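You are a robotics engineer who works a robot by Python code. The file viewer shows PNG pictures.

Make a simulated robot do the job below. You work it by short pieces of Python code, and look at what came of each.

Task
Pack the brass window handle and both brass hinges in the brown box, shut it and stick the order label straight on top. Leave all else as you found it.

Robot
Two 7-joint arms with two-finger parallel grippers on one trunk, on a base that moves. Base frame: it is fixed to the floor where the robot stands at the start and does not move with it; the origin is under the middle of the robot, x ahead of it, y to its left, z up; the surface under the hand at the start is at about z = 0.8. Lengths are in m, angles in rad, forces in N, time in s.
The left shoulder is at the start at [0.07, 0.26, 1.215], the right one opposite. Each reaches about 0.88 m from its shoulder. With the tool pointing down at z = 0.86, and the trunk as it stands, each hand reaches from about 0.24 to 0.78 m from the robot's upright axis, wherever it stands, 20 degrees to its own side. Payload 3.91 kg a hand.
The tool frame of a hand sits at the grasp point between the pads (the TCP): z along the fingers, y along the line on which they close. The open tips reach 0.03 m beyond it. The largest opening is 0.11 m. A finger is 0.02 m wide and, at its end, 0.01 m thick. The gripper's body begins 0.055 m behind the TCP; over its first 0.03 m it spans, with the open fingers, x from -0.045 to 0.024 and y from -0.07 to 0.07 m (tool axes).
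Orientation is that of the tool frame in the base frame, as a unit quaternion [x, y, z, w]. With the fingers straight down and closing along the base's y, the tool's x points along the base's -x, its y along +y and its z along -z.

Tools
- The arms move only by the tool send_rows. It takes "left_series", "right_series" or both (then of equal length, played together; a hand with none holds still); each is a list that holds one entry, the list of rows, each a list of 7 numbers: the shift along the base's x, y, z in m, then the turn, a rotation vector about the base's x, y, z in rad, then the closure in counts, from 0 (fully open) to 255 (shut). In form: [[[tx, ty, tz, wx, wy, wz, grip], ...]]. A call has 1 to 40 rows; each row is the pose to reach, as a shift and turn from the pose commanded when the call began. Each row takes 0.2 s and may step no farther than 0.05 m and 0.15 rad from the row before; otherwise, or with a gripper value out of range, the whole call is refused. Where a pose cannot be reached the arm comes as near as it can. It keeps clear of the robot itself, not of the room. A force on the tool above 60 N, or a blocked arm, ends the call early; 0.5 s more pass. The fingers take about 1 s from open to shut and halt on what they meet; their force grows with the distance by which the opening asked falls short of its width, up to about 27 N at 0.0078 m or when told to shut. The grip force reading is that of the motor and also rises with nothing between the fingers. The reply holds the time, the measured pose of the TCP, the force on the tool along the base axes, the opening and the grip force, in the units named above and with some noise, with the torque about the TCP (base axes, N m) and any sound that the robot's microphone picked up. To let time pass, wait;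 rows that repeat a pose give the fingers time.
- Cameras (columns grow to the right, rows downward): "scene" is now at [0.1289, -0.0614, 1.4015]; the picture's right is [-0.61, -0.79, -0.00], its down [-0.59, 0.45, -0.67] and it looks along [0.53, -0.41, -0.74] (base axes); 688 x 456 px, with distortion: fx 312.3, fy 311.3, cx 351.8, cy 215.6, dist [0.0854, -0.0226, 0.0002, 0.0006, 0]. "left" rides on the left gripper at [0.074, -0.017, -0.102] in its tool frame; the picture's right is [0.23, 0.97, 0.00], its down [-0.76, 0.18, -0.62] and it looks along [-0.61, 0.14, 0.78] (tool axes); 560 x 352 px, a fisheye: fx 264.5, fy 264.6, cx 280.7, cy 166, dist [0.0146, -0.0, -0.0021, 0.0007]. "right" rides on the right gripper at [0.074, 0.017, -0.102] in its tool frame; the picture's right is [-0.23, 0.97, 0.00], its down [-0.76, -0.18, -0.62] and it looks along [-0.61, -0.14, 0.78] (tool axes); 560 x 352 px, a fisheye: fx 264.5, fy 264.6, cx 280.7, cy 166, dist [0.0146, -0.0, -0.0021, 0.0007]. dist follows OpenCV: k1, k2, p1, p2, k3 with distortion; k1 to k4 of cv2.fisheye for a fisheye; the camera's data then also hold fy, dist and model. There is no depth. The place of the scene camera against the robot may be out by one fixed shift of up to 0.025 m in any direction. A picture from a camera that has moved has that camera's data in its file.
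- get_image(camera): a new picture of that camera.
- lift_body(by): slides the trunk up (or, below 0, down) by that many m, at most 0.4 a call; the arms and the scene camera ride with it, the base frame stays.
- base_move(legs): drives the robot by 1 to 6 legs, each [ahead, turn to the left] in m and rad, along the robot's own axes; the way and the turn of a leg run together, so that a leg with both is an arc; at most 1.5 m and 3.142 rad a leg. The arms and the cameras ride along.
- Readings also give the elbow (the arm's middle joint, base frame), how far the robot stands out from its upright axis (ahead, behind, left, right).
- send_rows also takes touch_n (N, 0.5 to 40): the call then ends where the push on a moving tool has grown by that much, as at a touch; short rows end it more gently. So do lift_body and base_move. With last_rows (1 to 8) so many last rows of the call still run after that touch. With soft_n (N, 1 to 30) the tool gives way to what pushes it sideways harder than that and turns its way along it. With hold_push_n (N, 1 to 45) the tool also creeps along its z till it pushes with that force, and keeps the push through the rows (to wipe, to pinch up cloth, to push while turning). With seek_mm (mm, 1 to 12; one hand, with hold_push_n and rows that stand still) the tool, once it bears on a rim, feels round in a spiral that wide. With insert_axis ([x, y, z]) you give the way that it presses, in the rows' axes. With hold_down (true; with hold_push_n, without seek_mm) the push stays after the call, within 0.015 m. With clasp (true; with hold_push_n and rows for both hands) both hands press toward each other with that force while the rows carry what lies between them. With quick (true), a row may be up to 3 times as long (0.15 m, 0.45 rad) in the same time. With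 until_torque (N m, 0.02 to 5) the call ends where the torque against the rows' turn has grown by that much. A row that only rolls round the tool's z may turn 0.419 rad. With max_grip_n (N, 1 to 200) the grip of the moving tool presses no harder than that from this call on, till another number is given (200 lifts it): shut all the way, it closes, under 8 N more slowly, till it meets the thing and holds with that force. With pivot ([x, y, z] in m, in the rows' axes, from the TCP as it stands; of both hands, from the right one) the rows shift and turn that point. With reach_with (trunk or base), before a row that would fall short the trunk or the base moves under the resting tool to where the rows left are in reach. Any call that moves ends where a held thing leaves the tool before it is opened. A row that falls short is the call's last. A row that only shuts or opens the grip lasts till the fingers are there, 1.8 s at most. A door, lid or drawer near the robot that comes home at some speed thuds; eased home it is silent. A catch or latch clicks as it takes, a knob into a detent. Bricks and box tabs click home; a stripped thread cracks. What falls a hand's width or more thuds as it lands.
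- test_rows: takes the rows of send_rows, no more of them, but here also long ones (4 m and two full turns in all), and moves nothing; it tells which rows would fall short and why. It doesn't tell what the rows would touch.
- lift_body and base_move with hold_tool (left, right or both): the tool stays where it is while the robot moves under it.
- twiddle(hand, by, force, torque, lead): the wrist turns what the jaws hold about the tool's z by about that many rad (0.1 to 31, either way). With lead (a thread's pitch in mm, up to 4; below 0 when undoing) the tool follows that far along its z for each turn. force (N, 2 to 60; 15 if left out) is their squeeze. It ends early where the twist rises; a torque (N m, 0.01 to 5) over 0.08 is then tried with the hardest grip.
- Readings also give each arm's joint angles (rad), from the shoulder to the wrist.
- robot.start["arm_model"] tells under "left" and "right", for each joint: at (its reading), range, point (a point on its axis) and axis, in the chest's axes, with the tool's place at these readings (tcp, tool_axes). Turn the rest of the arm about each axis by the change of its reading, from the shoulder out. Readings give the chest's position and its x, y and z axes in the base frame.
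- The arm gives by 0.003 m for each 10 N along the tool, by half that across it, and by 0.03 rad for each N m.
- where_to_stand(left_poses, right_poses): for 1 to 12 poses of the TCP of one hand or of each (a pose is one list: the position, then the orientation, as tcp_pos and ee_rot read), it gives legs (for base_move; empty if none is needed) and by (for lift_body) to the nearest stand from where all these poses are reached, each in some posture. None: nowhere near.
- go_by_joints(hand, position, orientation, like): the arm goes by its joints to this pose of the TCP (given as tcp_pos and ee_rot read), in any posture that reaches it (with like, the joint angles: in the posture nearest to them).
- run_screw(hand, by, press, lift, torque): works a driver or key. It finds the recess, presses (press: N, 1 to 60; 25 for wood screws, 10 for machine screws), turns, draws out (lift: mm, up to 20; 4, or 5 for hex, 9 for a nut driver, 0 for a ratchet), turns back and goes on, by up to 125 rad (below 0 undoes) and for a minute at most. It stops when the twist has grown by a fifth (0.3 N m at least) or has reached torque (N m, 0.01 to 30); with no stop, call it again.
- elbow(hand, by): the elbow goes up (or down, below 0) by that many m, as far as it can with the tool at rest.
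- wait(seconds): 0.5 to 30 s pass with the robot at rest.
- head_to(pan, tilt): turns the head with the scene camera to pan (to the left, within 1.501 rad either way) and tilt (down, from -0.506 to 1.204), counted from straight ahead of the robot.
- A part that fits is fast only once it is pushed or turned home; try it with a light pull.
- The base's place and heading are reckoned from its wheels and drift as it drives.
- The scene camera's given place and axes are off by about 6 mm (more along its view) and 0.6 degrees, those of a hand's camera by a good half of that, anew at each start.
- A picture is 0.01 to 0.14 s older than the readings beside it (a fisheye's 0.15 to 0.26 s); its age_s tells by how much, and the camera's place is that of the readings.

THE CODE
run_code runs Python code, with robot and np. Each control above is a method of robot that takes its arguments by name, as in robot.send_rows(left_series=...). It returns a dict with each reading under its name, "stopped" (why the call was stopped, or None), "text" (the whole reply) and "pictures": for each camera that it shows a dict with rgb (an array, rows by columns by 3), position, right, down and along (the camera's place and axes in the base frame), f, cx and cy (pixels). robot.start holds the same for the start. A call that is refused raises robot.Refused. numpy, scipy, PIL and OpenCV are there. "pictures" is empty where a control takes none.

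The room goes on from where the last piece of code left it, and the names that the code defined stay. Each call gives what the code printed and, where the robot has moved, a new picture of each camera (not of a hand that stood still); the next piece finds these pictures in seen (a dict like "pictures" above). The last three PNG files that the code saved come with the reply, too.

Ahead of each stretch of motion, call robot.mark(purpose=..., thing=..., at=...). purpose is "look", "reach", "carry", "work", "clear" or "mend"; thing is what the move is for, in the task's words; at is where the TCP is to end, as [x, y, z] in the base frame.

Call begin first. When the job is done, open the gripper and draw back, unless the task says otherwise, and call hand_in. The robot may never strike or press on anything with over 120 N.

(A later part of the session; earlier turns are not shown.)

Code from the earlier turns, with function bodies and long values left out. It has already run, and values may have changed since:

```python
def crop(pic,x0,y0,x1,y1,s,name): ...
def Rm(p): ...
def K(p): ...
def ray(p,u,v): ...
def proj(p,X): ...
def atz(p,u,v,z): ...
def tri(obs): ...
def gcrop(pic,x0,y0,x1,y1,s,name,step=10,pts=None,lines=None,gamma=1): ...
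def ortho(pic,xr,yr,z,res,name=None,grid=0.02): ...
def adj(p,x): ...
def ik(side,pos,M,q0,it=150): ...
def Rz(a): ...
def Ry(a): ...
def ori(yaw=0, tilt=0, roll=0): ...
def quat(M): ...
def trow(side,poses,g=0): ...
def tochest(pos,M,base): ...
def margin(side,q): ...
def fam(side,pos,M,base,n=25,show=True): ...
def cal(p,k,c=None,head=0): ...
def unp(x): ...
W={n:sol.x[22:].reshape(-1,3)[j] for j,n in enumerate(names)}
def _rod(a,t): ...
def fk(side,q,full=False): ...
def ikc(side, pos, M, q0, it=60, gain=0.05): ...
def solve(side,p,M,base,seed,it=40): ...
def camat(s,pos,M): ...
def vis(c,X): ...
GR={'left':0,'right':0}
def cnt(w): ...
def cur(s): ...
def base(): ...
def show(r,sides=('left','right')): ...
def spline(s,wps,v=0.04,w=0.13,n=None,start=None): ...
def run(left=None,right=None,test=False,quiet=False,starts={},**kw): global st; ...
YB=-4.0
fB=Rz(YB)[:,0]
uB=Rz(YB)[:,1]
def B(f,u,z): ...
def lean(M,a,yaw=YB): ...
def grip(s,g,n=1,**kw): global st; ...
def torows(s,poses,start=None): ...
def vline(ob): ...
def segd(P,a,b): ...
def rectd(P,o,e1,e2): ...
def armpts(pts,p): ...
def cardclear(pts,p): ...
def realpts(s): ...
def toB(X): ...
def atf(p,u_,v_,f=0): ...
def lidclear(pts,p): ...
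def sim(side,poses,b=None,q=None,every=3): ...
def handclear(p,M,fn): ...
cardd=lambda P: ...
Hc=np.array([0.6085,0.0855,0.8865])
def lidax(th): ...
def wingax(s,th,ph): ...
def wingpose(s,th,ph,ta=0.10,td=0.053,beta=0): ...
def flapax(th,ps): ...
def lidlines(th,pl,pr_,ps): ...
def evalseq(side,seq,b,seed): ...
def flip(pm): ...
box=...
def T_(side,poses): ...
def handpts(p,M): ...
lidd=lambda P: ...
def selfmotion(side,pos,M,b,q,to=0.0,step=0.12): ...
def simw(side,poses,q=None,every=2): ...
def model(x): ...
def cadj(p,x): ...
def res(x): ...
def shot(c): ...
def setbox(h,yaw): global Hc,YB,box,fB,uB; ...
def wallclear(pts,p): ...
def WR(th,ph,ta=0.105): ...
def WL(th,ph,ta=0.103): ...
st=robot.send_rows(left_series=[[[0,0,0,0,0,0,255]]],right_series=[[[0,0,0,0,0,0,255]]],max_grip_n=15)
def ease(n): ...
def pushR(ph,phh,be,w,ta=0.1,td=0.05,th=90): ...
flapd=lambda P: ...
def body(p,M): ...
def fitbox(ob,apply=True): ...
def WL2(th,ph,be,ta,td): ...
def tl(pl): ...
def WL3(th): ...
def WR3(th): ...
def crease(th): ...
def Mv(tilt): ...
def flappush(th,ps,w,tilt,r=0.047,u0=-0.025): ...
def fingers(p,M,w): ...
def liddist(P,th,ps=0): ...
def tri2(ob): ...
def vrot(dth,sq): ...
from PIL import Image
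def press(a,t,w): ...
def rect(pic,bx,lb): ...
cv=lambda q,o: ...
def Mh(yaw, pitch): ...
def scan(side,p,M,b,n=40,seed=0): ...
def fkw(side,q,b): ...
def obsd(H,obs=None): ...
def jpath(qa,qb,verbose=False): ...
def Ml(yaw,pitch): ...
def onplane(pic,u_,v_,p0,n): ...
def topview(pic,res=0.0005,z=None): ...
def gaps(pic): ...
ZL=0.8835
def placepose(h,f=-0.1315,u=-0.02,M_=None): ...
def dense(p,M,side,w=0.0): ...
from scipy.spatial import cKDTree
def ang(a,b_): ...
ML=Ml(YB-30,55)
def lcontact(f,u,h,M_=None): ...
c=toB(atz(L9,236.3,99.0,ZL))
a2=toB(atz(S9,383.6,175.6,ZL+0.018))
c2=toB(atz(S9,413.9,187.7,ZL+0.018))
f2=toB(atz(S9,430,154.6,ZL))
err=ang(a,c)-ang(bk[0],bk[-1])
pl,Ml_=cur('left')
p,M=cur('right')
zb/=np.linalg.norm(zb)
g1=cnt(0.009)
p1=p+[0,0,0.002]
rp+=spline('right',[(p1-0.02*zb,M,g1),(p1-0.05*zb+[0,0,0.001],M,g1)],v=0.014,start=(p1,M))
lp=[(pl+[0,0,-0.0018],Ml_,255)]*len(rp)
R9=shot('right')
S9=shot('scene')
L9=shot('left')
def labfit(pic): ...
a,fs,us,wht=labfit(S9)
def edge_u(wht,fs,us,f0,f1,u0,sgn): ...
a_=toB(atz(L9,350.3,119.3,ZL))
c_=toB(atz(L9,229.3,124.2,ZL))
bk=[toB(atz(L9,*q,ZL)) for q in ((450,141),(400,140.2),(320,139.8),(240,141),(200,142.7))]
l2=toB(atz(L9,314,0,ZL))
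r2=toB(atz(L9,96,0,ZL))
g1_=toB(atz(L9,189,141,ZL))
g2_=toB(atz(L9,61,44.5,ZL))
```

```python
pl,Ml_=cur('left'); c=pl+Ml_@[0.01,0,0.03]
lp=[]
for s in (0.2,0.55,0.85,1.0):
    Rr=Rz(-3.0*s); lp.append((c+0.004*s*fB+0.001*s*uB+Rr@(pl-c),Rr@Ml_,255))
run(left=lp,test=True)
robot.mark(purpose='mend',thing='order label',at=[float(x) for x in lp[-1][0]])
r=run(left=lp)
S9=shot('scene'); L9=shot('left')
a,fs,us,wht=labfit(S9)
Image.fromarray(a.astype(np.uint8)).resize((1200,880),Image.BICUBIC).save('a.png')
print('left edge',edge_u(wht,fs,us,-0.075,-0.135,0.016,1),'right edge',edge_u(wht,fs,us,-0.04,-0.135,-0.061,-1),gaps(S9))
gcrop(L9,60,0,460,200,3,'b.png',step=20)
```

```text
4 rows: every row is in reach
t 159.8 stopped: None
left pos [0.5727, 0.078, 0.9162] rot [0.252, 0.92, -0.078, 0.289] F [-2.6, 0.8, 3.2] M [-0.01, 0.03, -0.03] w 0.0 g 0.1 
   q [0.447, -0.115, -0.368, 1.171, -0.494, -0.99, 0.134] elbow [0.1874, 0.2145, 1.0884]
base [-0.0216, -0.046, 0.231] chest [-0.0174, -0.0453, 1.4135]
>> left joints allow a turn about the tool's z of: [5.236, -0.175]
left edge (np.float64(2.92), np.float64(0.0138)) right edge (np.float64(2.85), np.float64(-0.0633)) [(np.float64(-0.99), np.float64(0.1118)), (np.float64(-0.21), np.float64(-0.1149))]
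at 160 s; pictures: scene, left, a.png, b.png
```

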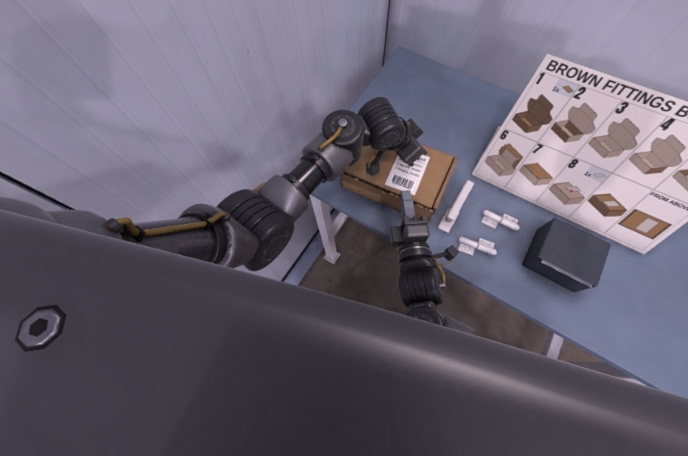

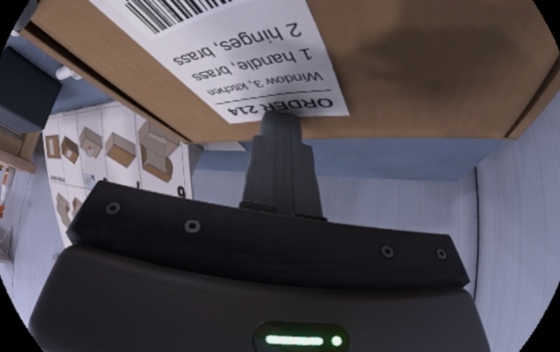

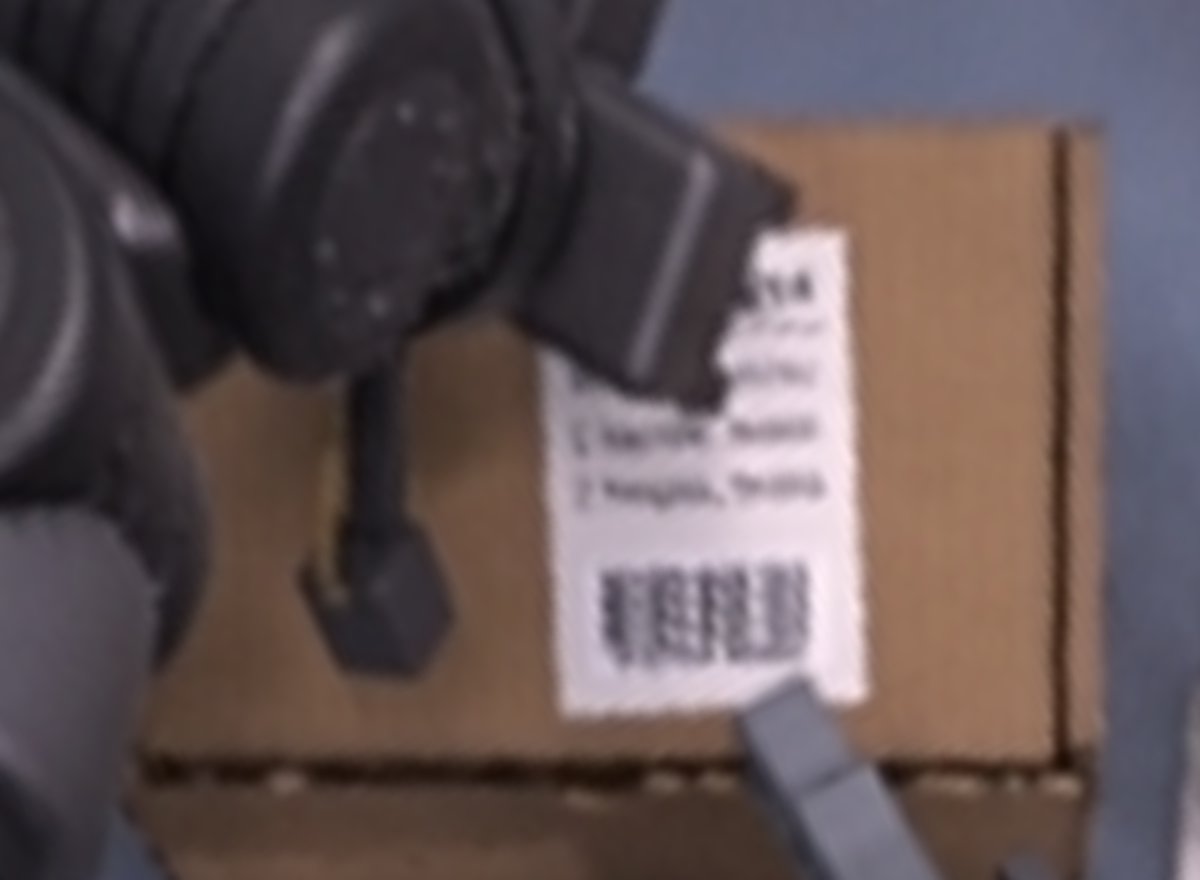

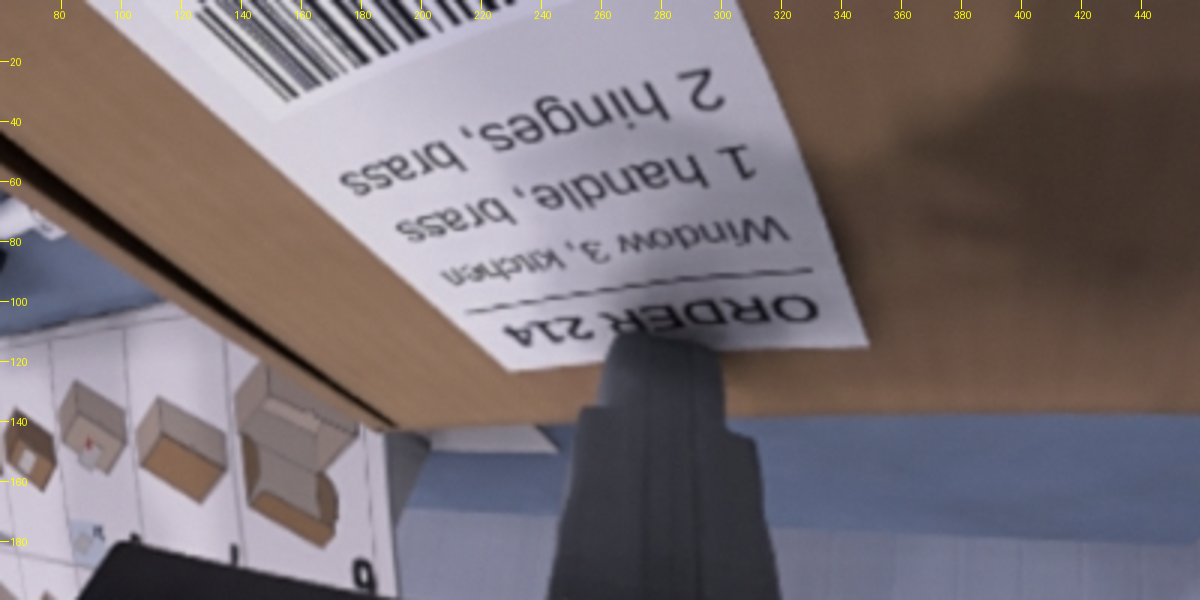

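```python
pl,Ml_=cur('left'); c=pl+Ml_@[0.01,0,0.03]; cB=toB(c); print(cB)
# rows are relative to the commanded pose, which lies about 1 mm below the measured one
def dabrows(p0,M0,dxy,dz_up,dz_end):
    return [(p0+0.15*dxy+[0,0,dz_up*0.8],M0,255),(p0+0.65*dxy+[0,0,dz_up],M0,255),(p0+dxy+[0,0,dz_up*0.55],M0,255),(p0+dxy+[0,0,0.002],M0,255),(p0+dxy+[0,0,dz_end],M0,255),(p0+dxy+[0,0,dz_end],M0,255)]
d1=B(-0.081,-0.024,c[2])-c
lp=[(pl-0.001*fB+[0,0,-0.0018],Ml_,255)]*3+dabrows(pl,Ml_,d1,0.014,-0.0018)
p,M=cur('right'); pR=np.array([0.365,-0.085,0.935])
rp=spline('right',[(p-0.025*zb+[0,-0.005,0.004],M,cnt(0.015)),(pR,M,0)],n=8)
rp=rp+[rp[-1]]
for (a1,A1_,g),(a2,A2_,g2) in zip(lp,rp):
    w_=0.11*(1-g2/255); Dr=dense(a2,A2_,'right',w_)
    print(a2.round(3),'hands %.3f obs %.3f'%(cKDTree(Dr).query(dense(a1,A1_,'left'))[0].min(),obsd(Dr)))
pn_=pl+B(-0.12,-0.026,c[2])-c
print('near dab',cKDTree(dense(pR,M,'right',0.11)).query(dense(pn_,Ml_,'left'))[0].min(), T_('left',[(pl+d1,Ml_),(pn_,Ml_)]))
run(left=lp,right=rp,test=True)
```

```text
[-0.0345 -0.0193  0.0029]
[0.422 0.022 0.905] hands 0.049 obs 0.003
[0.409 0.008 0.908] hands 0.062 obs 0.007
[ 0.398 -0.007  0.912] hands 0.074 obs 0.018
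[ 0.387 -0.023  0.916] hands 0.085 obs 0.029
[ 0.378 -0.041  0.921] hands 0.081 obs 0.038
[ 0.371 -0.06   0.927] hands 0.088 obs 0.048
[ 0.367 -0.076  0.932] hands 0.104 obs 0.058
[ 0.365 -0.085  0.935] hands 0.113 obs 0.064
[ 0.365 -0.085  0.935] hands 0.113 obs 0.064
near dab 0.08940202882516543 every row is in reach
9 rows: every row is in reach
at 160 s; pictures: scene
```

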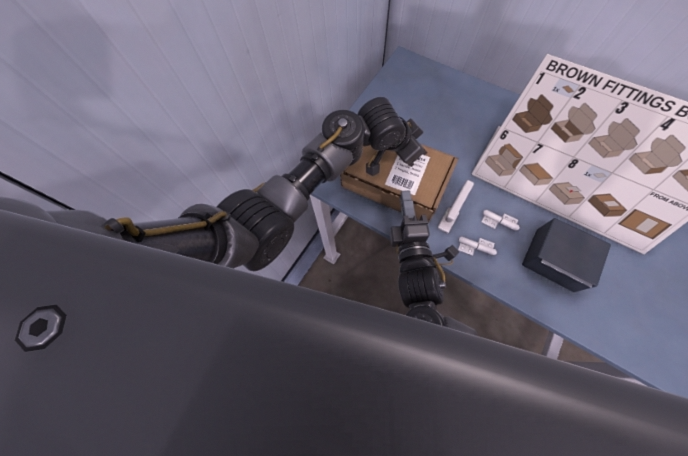

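```python
robot.mark(purpose='work',thing='order label',at=[float(x) for x in lp[-1][0]])
r=run(left=lp,right=rp)
p_,M_=cur('left'); print(toB(p_+M_@[0.01,0,0.03]))
S9=shot('scene'); L9=shot('left'); R9=shot('right')
gcrop(S9,330,105,475,240,7,'a.png',step=10,lines=box)
```

```text
t 161.7 stopped: None
left pos [0.5266, 0.0706, 0.9152] rot [0.252, 0.92, -0.077, 0.291] F [-0.8, 0.7, 4.5] M [0.02, -0.03, 0.05] w 0.0 g 0.4 
   q [0.319, -0.086, -0.391, 1.368, -0.506, -1.052, 0.168] elbow [0.1419, 0.2137, 1.0658]
right pos [0.3657, -0.0849, 0.9366] rot [0.638, -0.359, 0.328, -0.598] F [-0.2, -0.6, 0.4] M [0.02, 0.02, -0.01] w 0.1098 g 0.0 
   q [-0.01, 0.501, -1.398, 1.717, 1.07, 0.031, -1.216] elbow [0.1464, -0.4341, 1.0651]
base [-0.0216, -0.0459, 0.231] chest [-0.0173, -0.0454, 1.4134]
>> left joints allow a turn about the tool's z of: [5.236, -0.175]
>> right joints allow a turn about the tool's z of: [4.538, -1.92]
[-0.0807 -0.0249  0.0019]
at 162 s; pictures: scene, right, left, a.png
```

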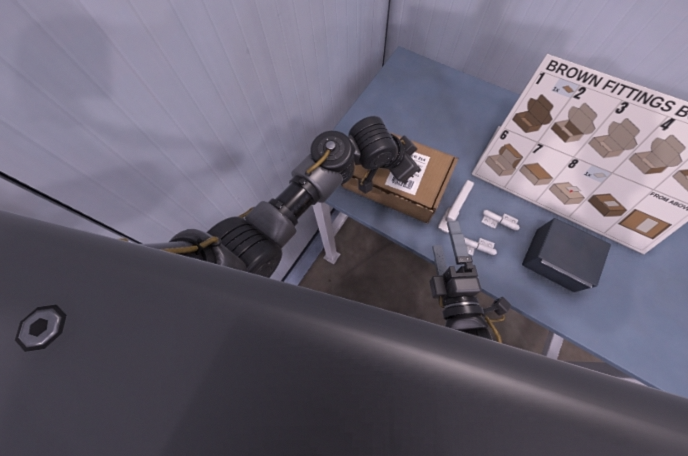

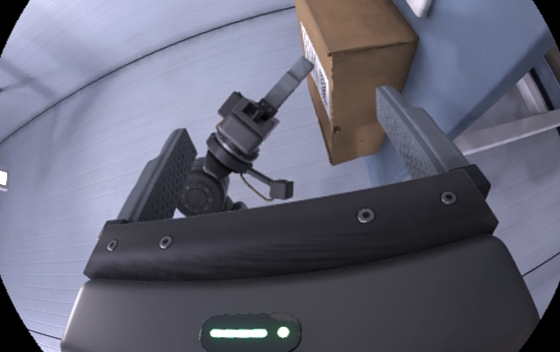

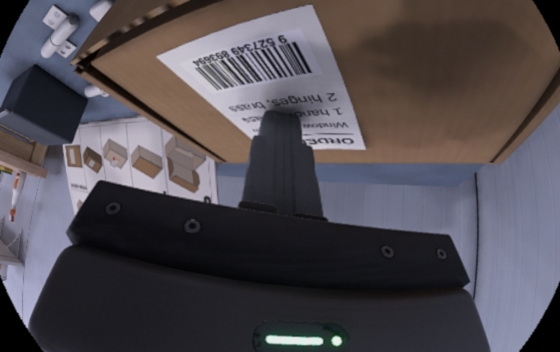

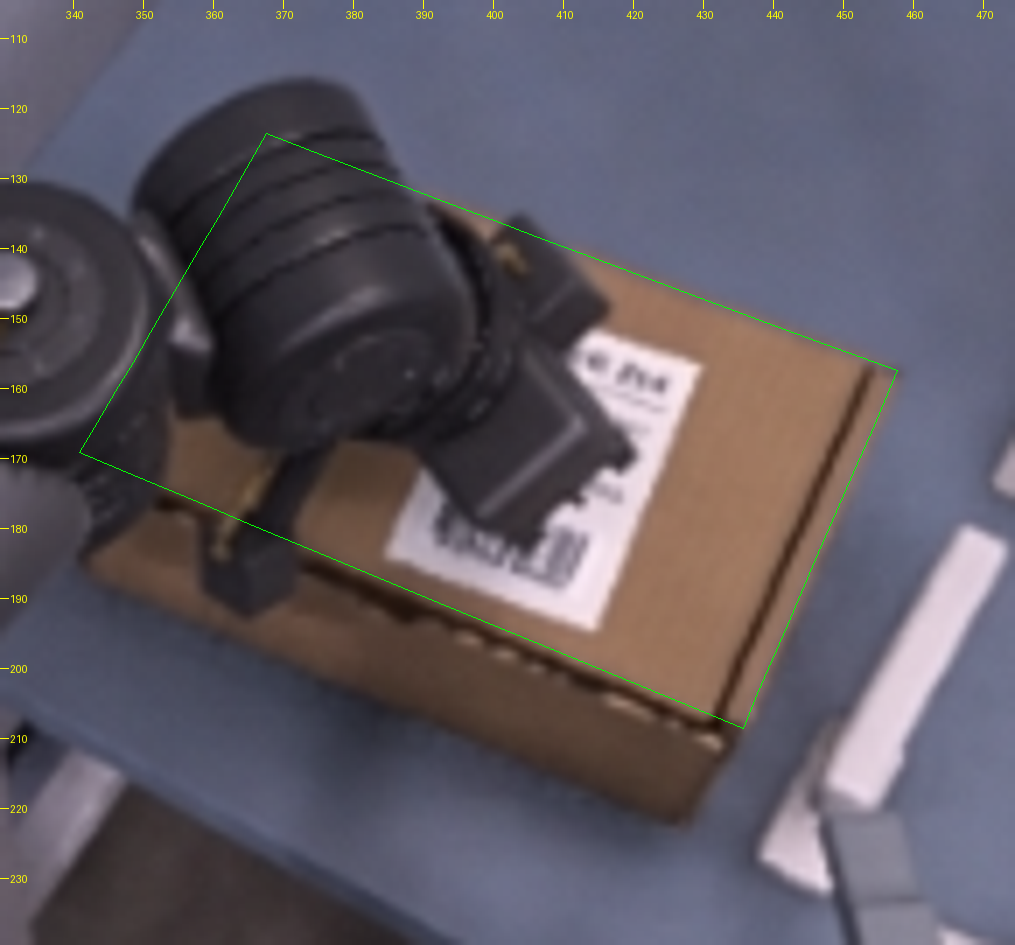

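```python
pl,Ml_=cur('left'); c=pl+Ml_@[0.01,0,0.03]
d2=B(-0.122,-0.0265,c[2])-c
lp=[(pl+[0,0,-0.0022],Ml_,255)]*3+dabrows(pl,Ml_,d2,0.015,-0.0032)
lp+=[lp[-1]]
robot.mark(purpose='work',thing='order label',at=[float(x) for x in lp[-1][0]])
r=run(left=lp)
p_,M_=cur('left'); print(toB(p_+M_@[0.01,0,0.03]))
S9=shot('scene'); L9=shot('left'); R9=shot('right')
gcrop(R9,280,0,400,170,6,'a.png',step=20,gamma=0.9)
Image.fromarray(L9['rgb']).resize((1120,704),Image.LANCZOS).save('b.png')
```

```text
t 164.0 stopped: None
left pos [0.4876, 0.069, 0.9129] rot [0.253, 0.919, -0.078, 0.293] F [0.8, 1.6, 8.1] M [0.02, -0.1, 0.03] w 0.0 g 0.0 
   q [0.213, -0.054, -0.41, 1.52, -0.51, -1.093, 0.187] elbow [0.1054, 0.2139, 1.0504]
base [-0.0216, -0.0459, 0.231] chest [-0.0175, -0.0455, 1.4134]
>> left_mean force: [0.5, 0.64, 8.34]
>> right_mean force: [0.25, -0.02, -0.12]
>> left joints allow a turn about the tool's z of: [5.236, -0.349]
[-0.1196 -0.025  -0.0004]
at 164 s; pictures: scene, left, a.png, b.png
```

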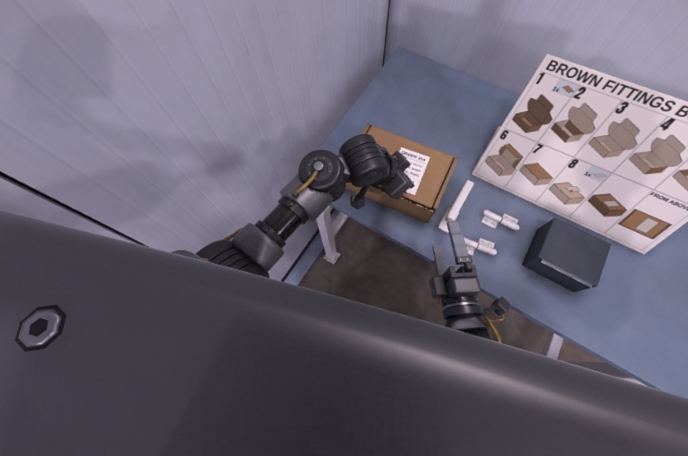

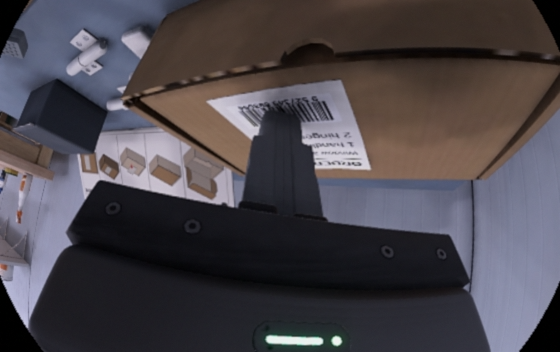

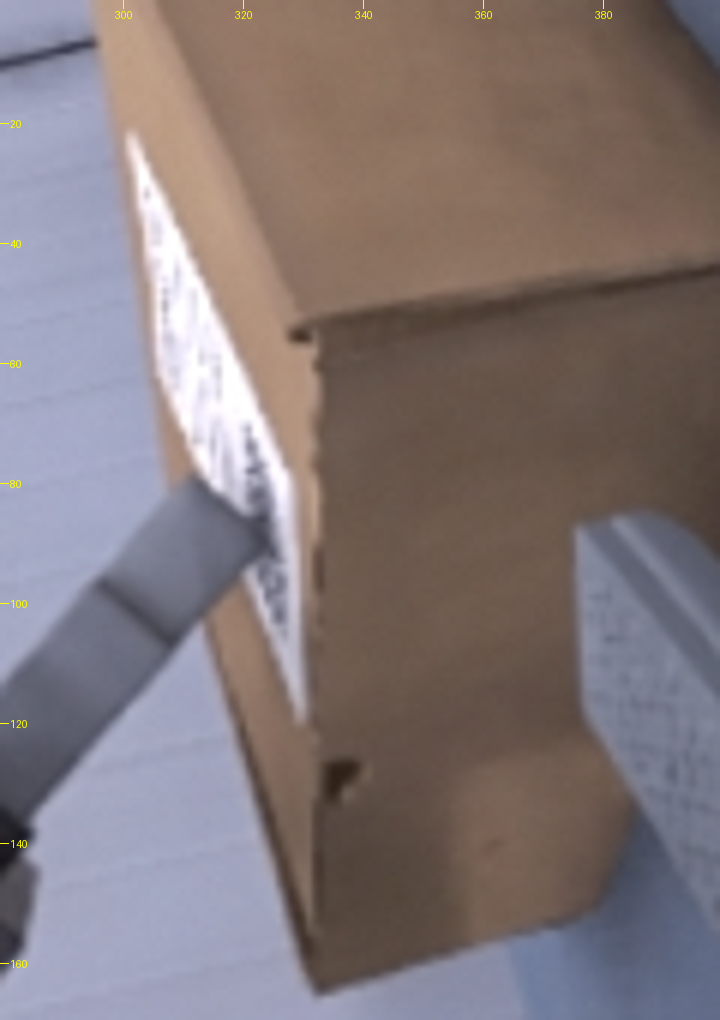

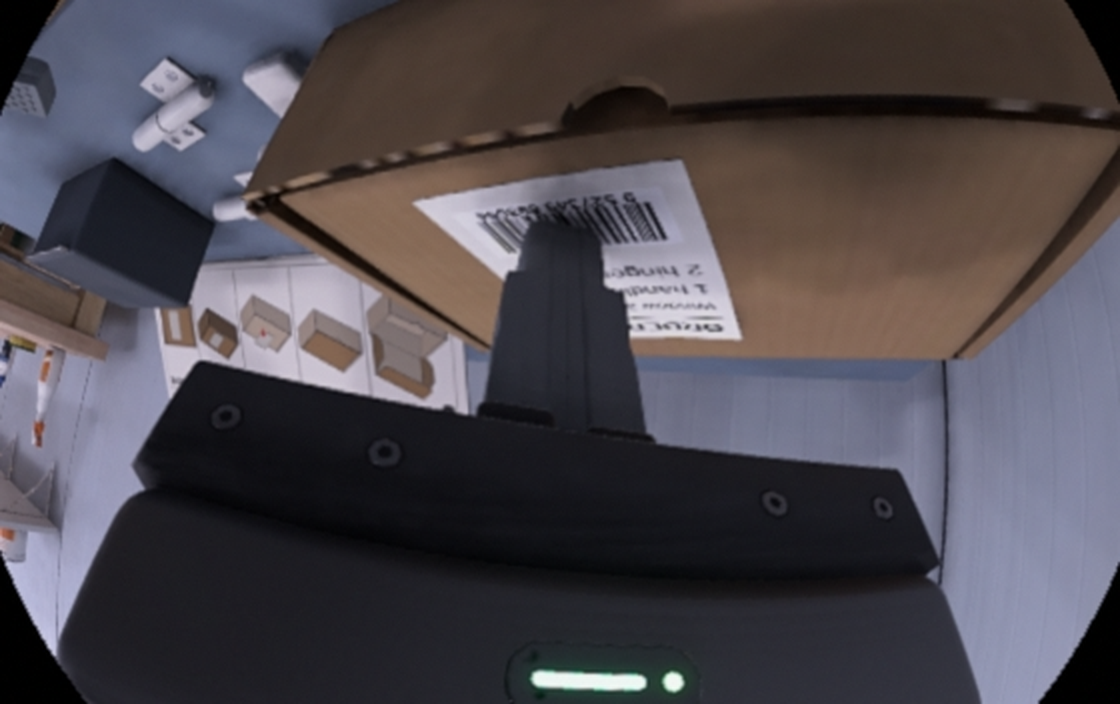

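```python
pl,Ml_=cur('left')
pE=np.array([0.39,0.155,1.0]); ME=Ml(-15,50)
lp=spline('left',[(pl+[-0.004,0.002,0.03],Ml_,255),(pE,ME,0)],v=0.032)
q2=np.array(st['left_joint angles']); b=base(); wc=9
for p2,M2,g2 in lp:
    q2,e2,m2,pts2=solve('left',p2,M2,b,q2,7); wc=min(wc,wallclear(pts2,p2))
print('wall',wc,'margin',m2,pts2[3])
txt=robot.test_rows(left_series=[torows('left',lp)])['text']; print(txt)
if wc>0.02 and 'every row' in txt:
    robot.mark(purpose='clear',thing='order label',at=[float(x) for x in pE])
    r=run(left=lp)
    S9=shot('scene'); L9=shot('left'); R9=shot('right')
    a,fs,us,wht=labfit(S9)
    Image.fromarray(a.astype(np.uint8)).resize((1200,880),Image.BICUBIC).save('a.png')
    print('left edge',edge_u(wht,fs,us,-0.04,-0.135,0.015,1),'right edge',edge_u(wht,fs,us,-0.04,-0.135,-0.062,-1),gaps(S9))
    gcrop(R9,280,0,400,170,6,'b.png',step=20,gamma=0.9)
    Image.fromarray(S9['rgb']).resize((1376,912),Image.LANCZOS).save('c.png')
```

```text
wall 0.0909938431700979 margin 0.2001500348790593 [0.009  0.152  1.0409]
every row is in reach
t 166.7 stopped: None
left pos [0.3868, 0.1529, 0.9958] rot [0.12, 0.933, -0.046, 0.337] F [0.2, -0.2, -0.9] M [-0.01, 0.03, 0.02] w 0.11 g 0.0 
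   q [-0.058, -0.084, -0.051, 2.11, -0.99, -1.318, 0.576] elbow [0.0065, 0.1923, 1.0347]
base [-0.0216, -0.0459, 0.231] chest [-0.017, -0.0451, 1.4138]
>> left joints allow a turn about the tool's z of: [5.236, -0.175]
left edge (np.float64(3.11), np.float64(0.0134)) right edge (np.float64(2.81), np.float64(-0.0639)) [(np.float64(-0.26), np.float64(0.1151)), (np.float64(-0.28), np.float64(-0.1155))]
at 167 s; pictures: scene, left, a.png, b.png, c.png
```

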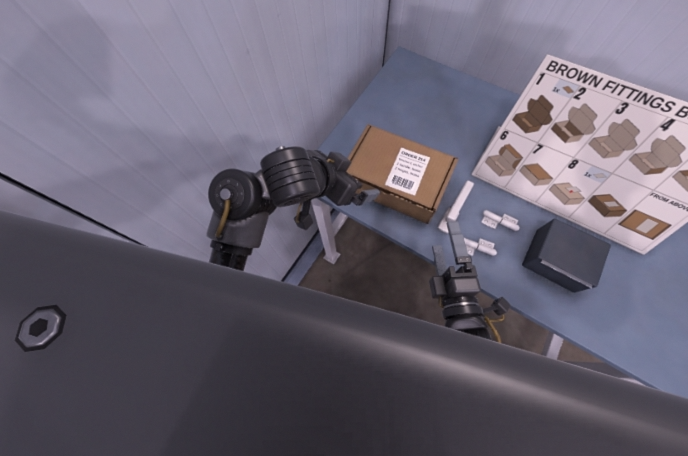

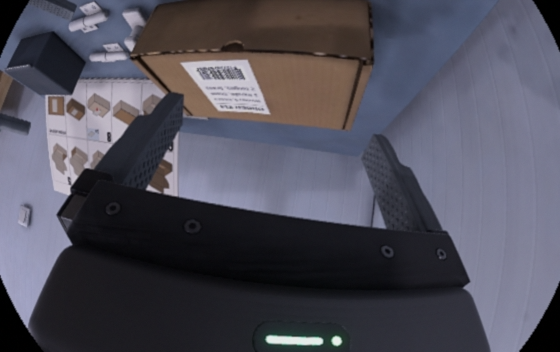

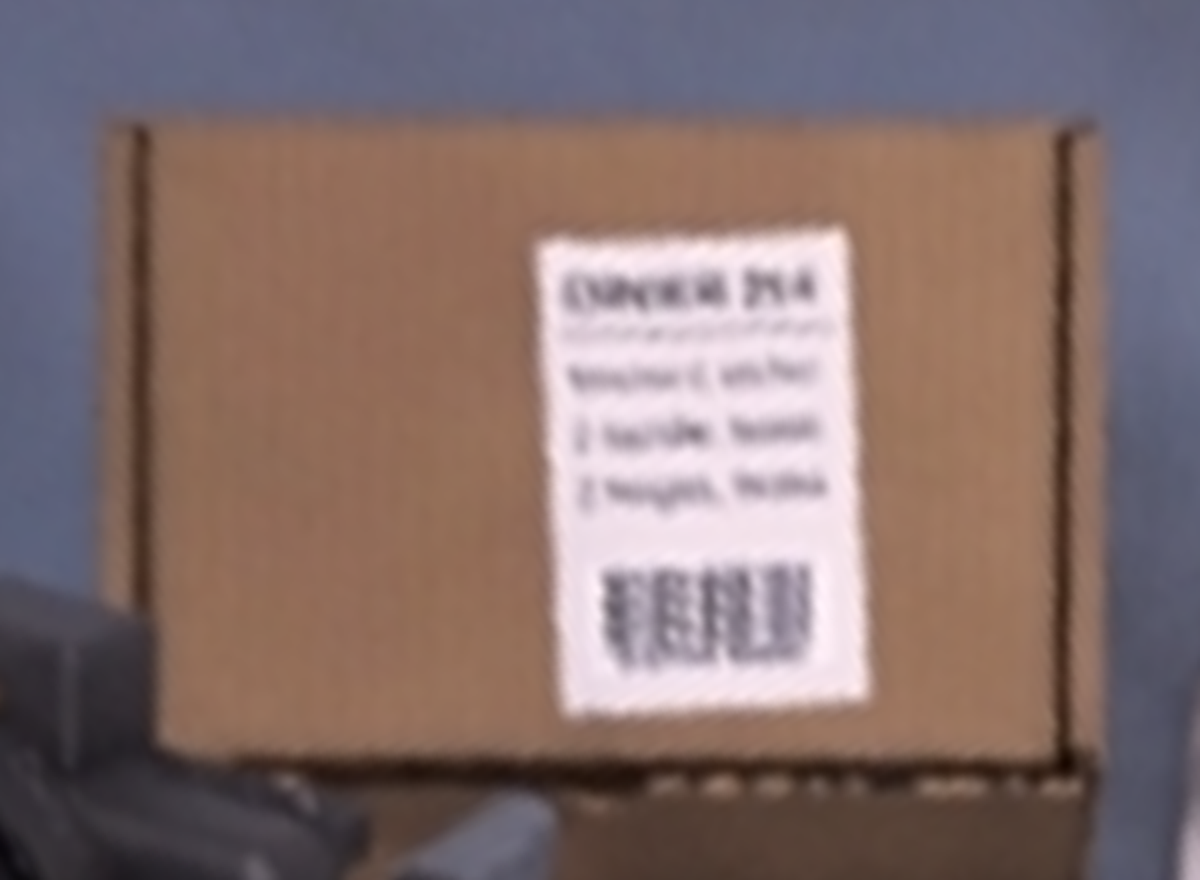

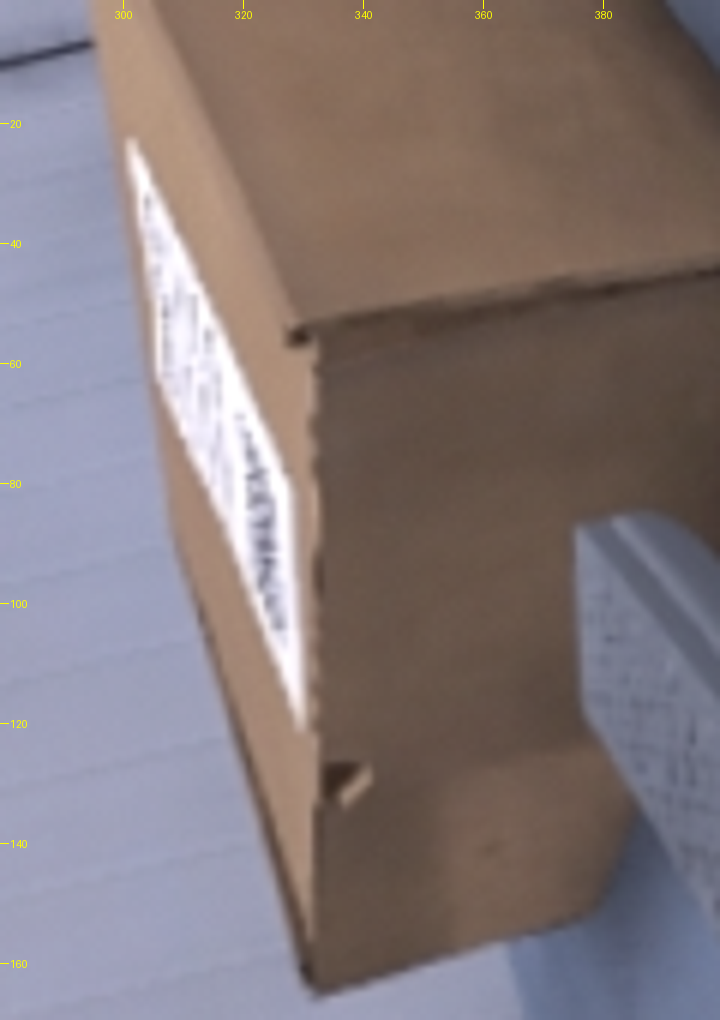

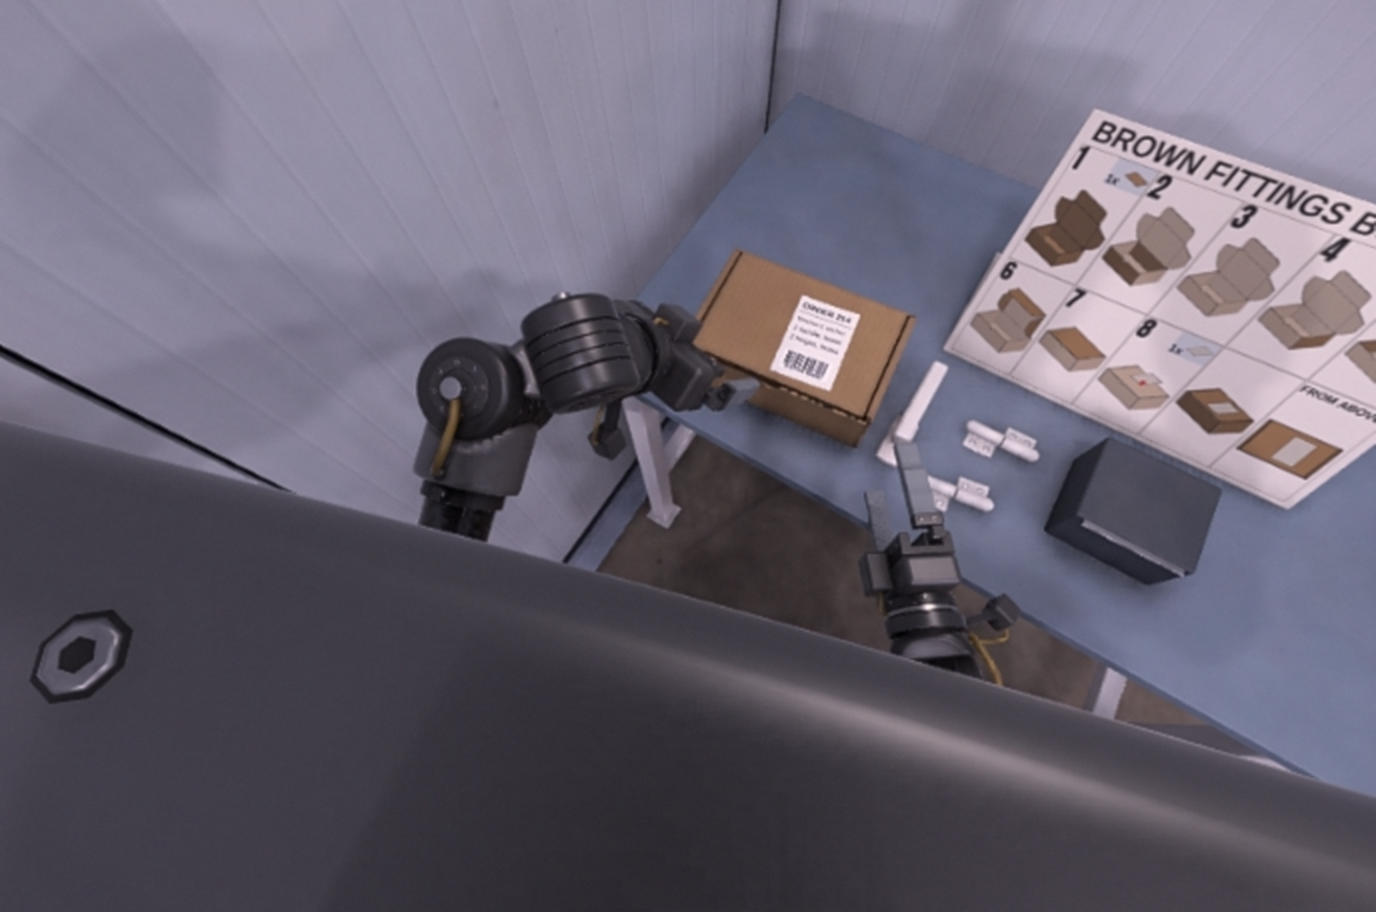

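```python
st=robot.wait(seconds=5)
S10=shot('scene'); R10=shot('right'); L10=shot('left')
ks=[k for k in W if k.startswith(('h_','h2_','card','pr_','box'))]
gcrop(S10,330,110,680,305,3.8,'a.png',step=20,pts=np.array([W[k] for k in ks]))
gcrop(R10,280,0,400,170,6,'b.png',step=20,gamma=0.9)
gcrop(L10,110,0,400,145,4.2,'c.png',step=20,gamma=0.7)
a,fs,us,wht=labfit(S10)
print('left edge',edge_u(wht,fs,us,-0.04,-0.135,0.015,1),'right edge',edge_u(wht,fs,us,-0.04,-0.135,-0.062,-1),gaps(S10))
c0_=(W['box_nrt']+W['box_frt']+W['box_nlt']+W['box_flt'])/4; d=W['box_nlt']-W['box_nrt']
print('box centre start',c0_.round(3),'now',B(-0.079,0,Hc[2]).round(3),'yaw start',np.degrees(np.arctan2(-d[0],d[1])).round(1),'now',round(YB-0.27,1))
show(st)
```

```text
left edge (np.float64(3.15), np.float64(0.0138)) right edge (np.float64(2.88), np.float64(-0.0634)) [(np.float64(-0.11), np.float64(0.1153)), (np.float64(-0.28), np.float64(-0.1149))]
box centre start [0.529 0.09  0.887] now [0.535 0.091 0.883] yaw start -3.4 now 2.0
t 171.7 stopped: None
left pos [0.3871, 0.1531, 0.9957] rot [0.12, 0.933, -0.046, 0.337] F [-0.1, 0.0, 0.5] M [0.0, 0.02, 0.0] w 0.11 g 0.1 
   q [-0.058, -0.084, -0.052, 2.11, -0.99, -1.318, 0.574] elbow [0.0065, 0.1923, 1.0347]
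right pos [0.365, -0.0842, 0.9352] rot [0.638, -0.359, 0.328, -0.598] F [0.1, 0.2, 0.0] M [-0.03, 0.02, 0.03] w 0.1098 g 0.1 
   q [-0.01, 0.497, -1.396, 1.709, 1.07, 0.035, -1.213] elbow [0.1446, -0.4309, 1.0652]
base [-0.0216, -0.0459, 0.231] chest [-0.0167, -0.0448, 1.4138]
>> left_mean force: [-0.09, 0.03, 0.0]
>> right_mean force: [-0.09, 0.1, -0.08]
at 172 s; pictures: scene, a.png, b.png, c.png
```

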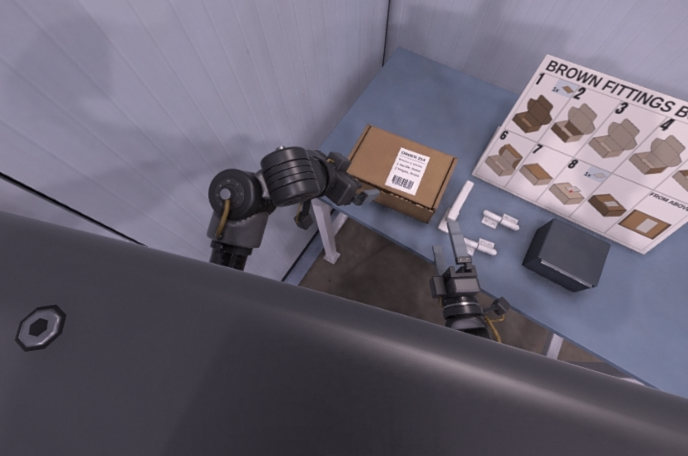

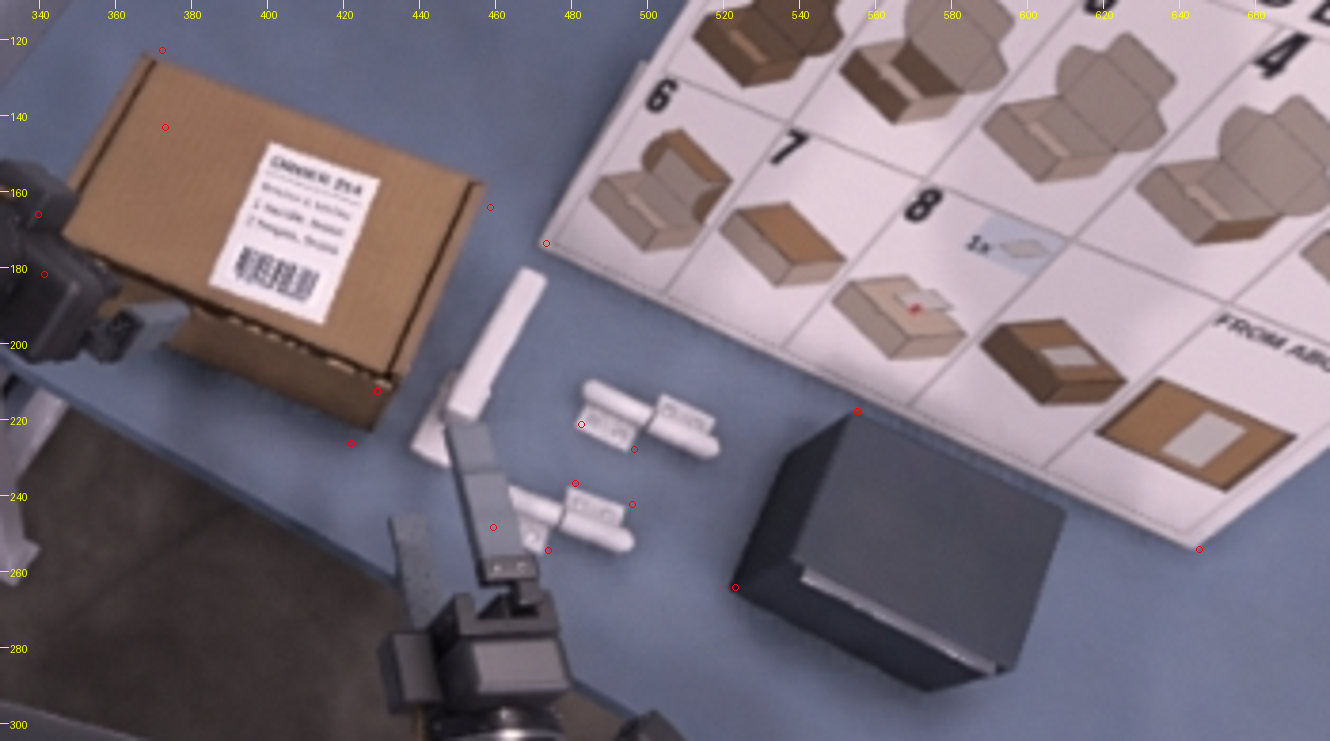

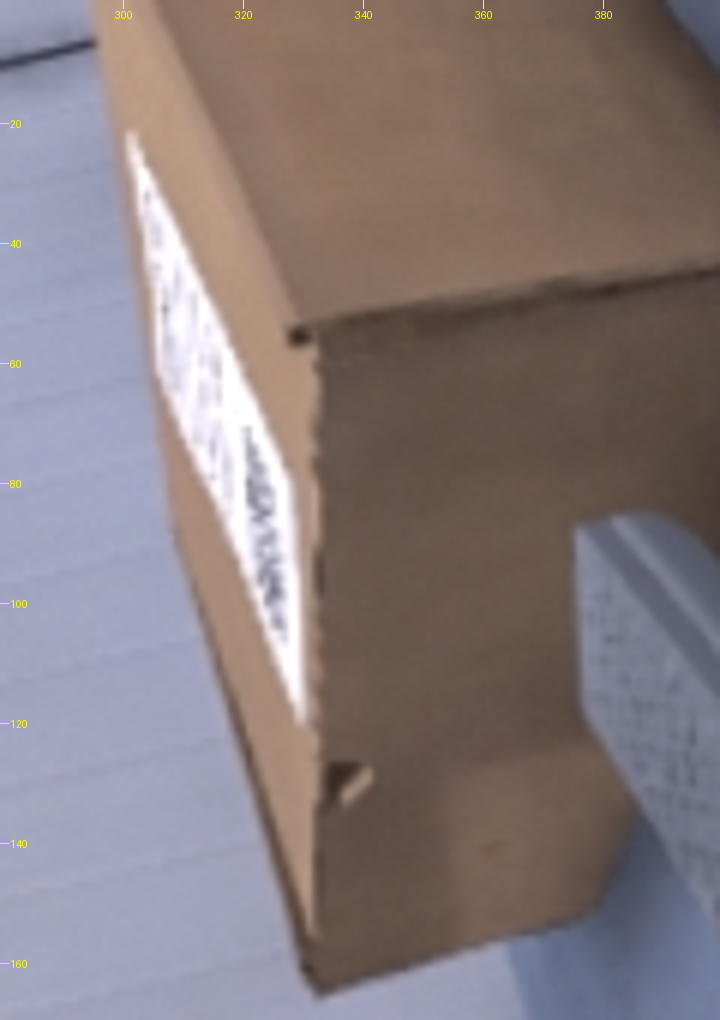

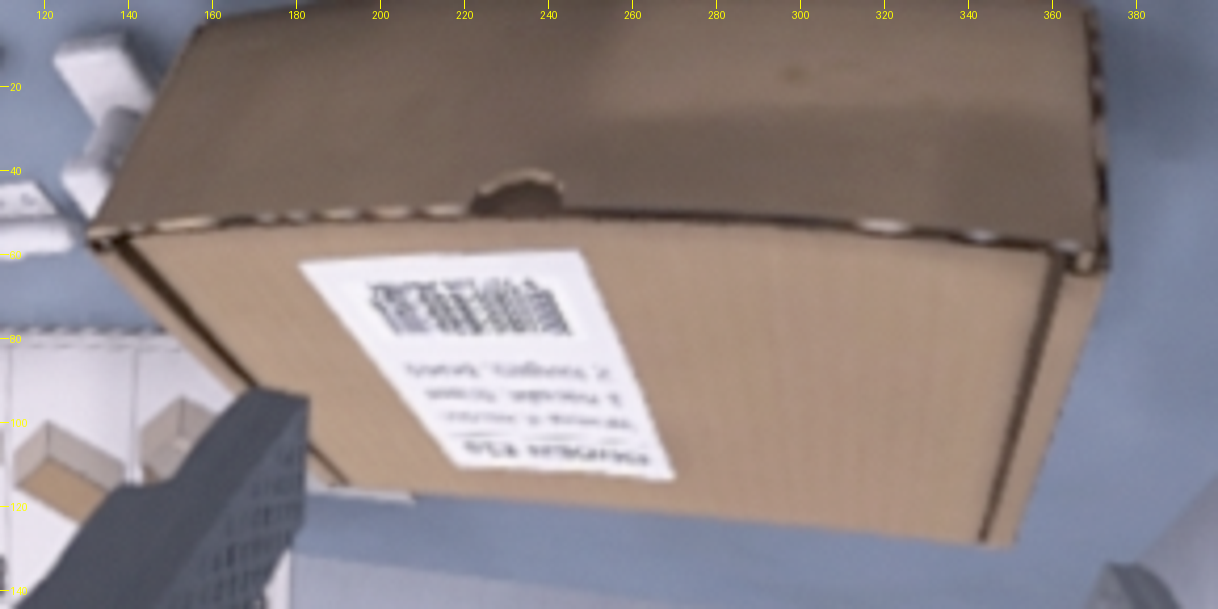

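Request:
hand_in()

```text
Handed in.
```

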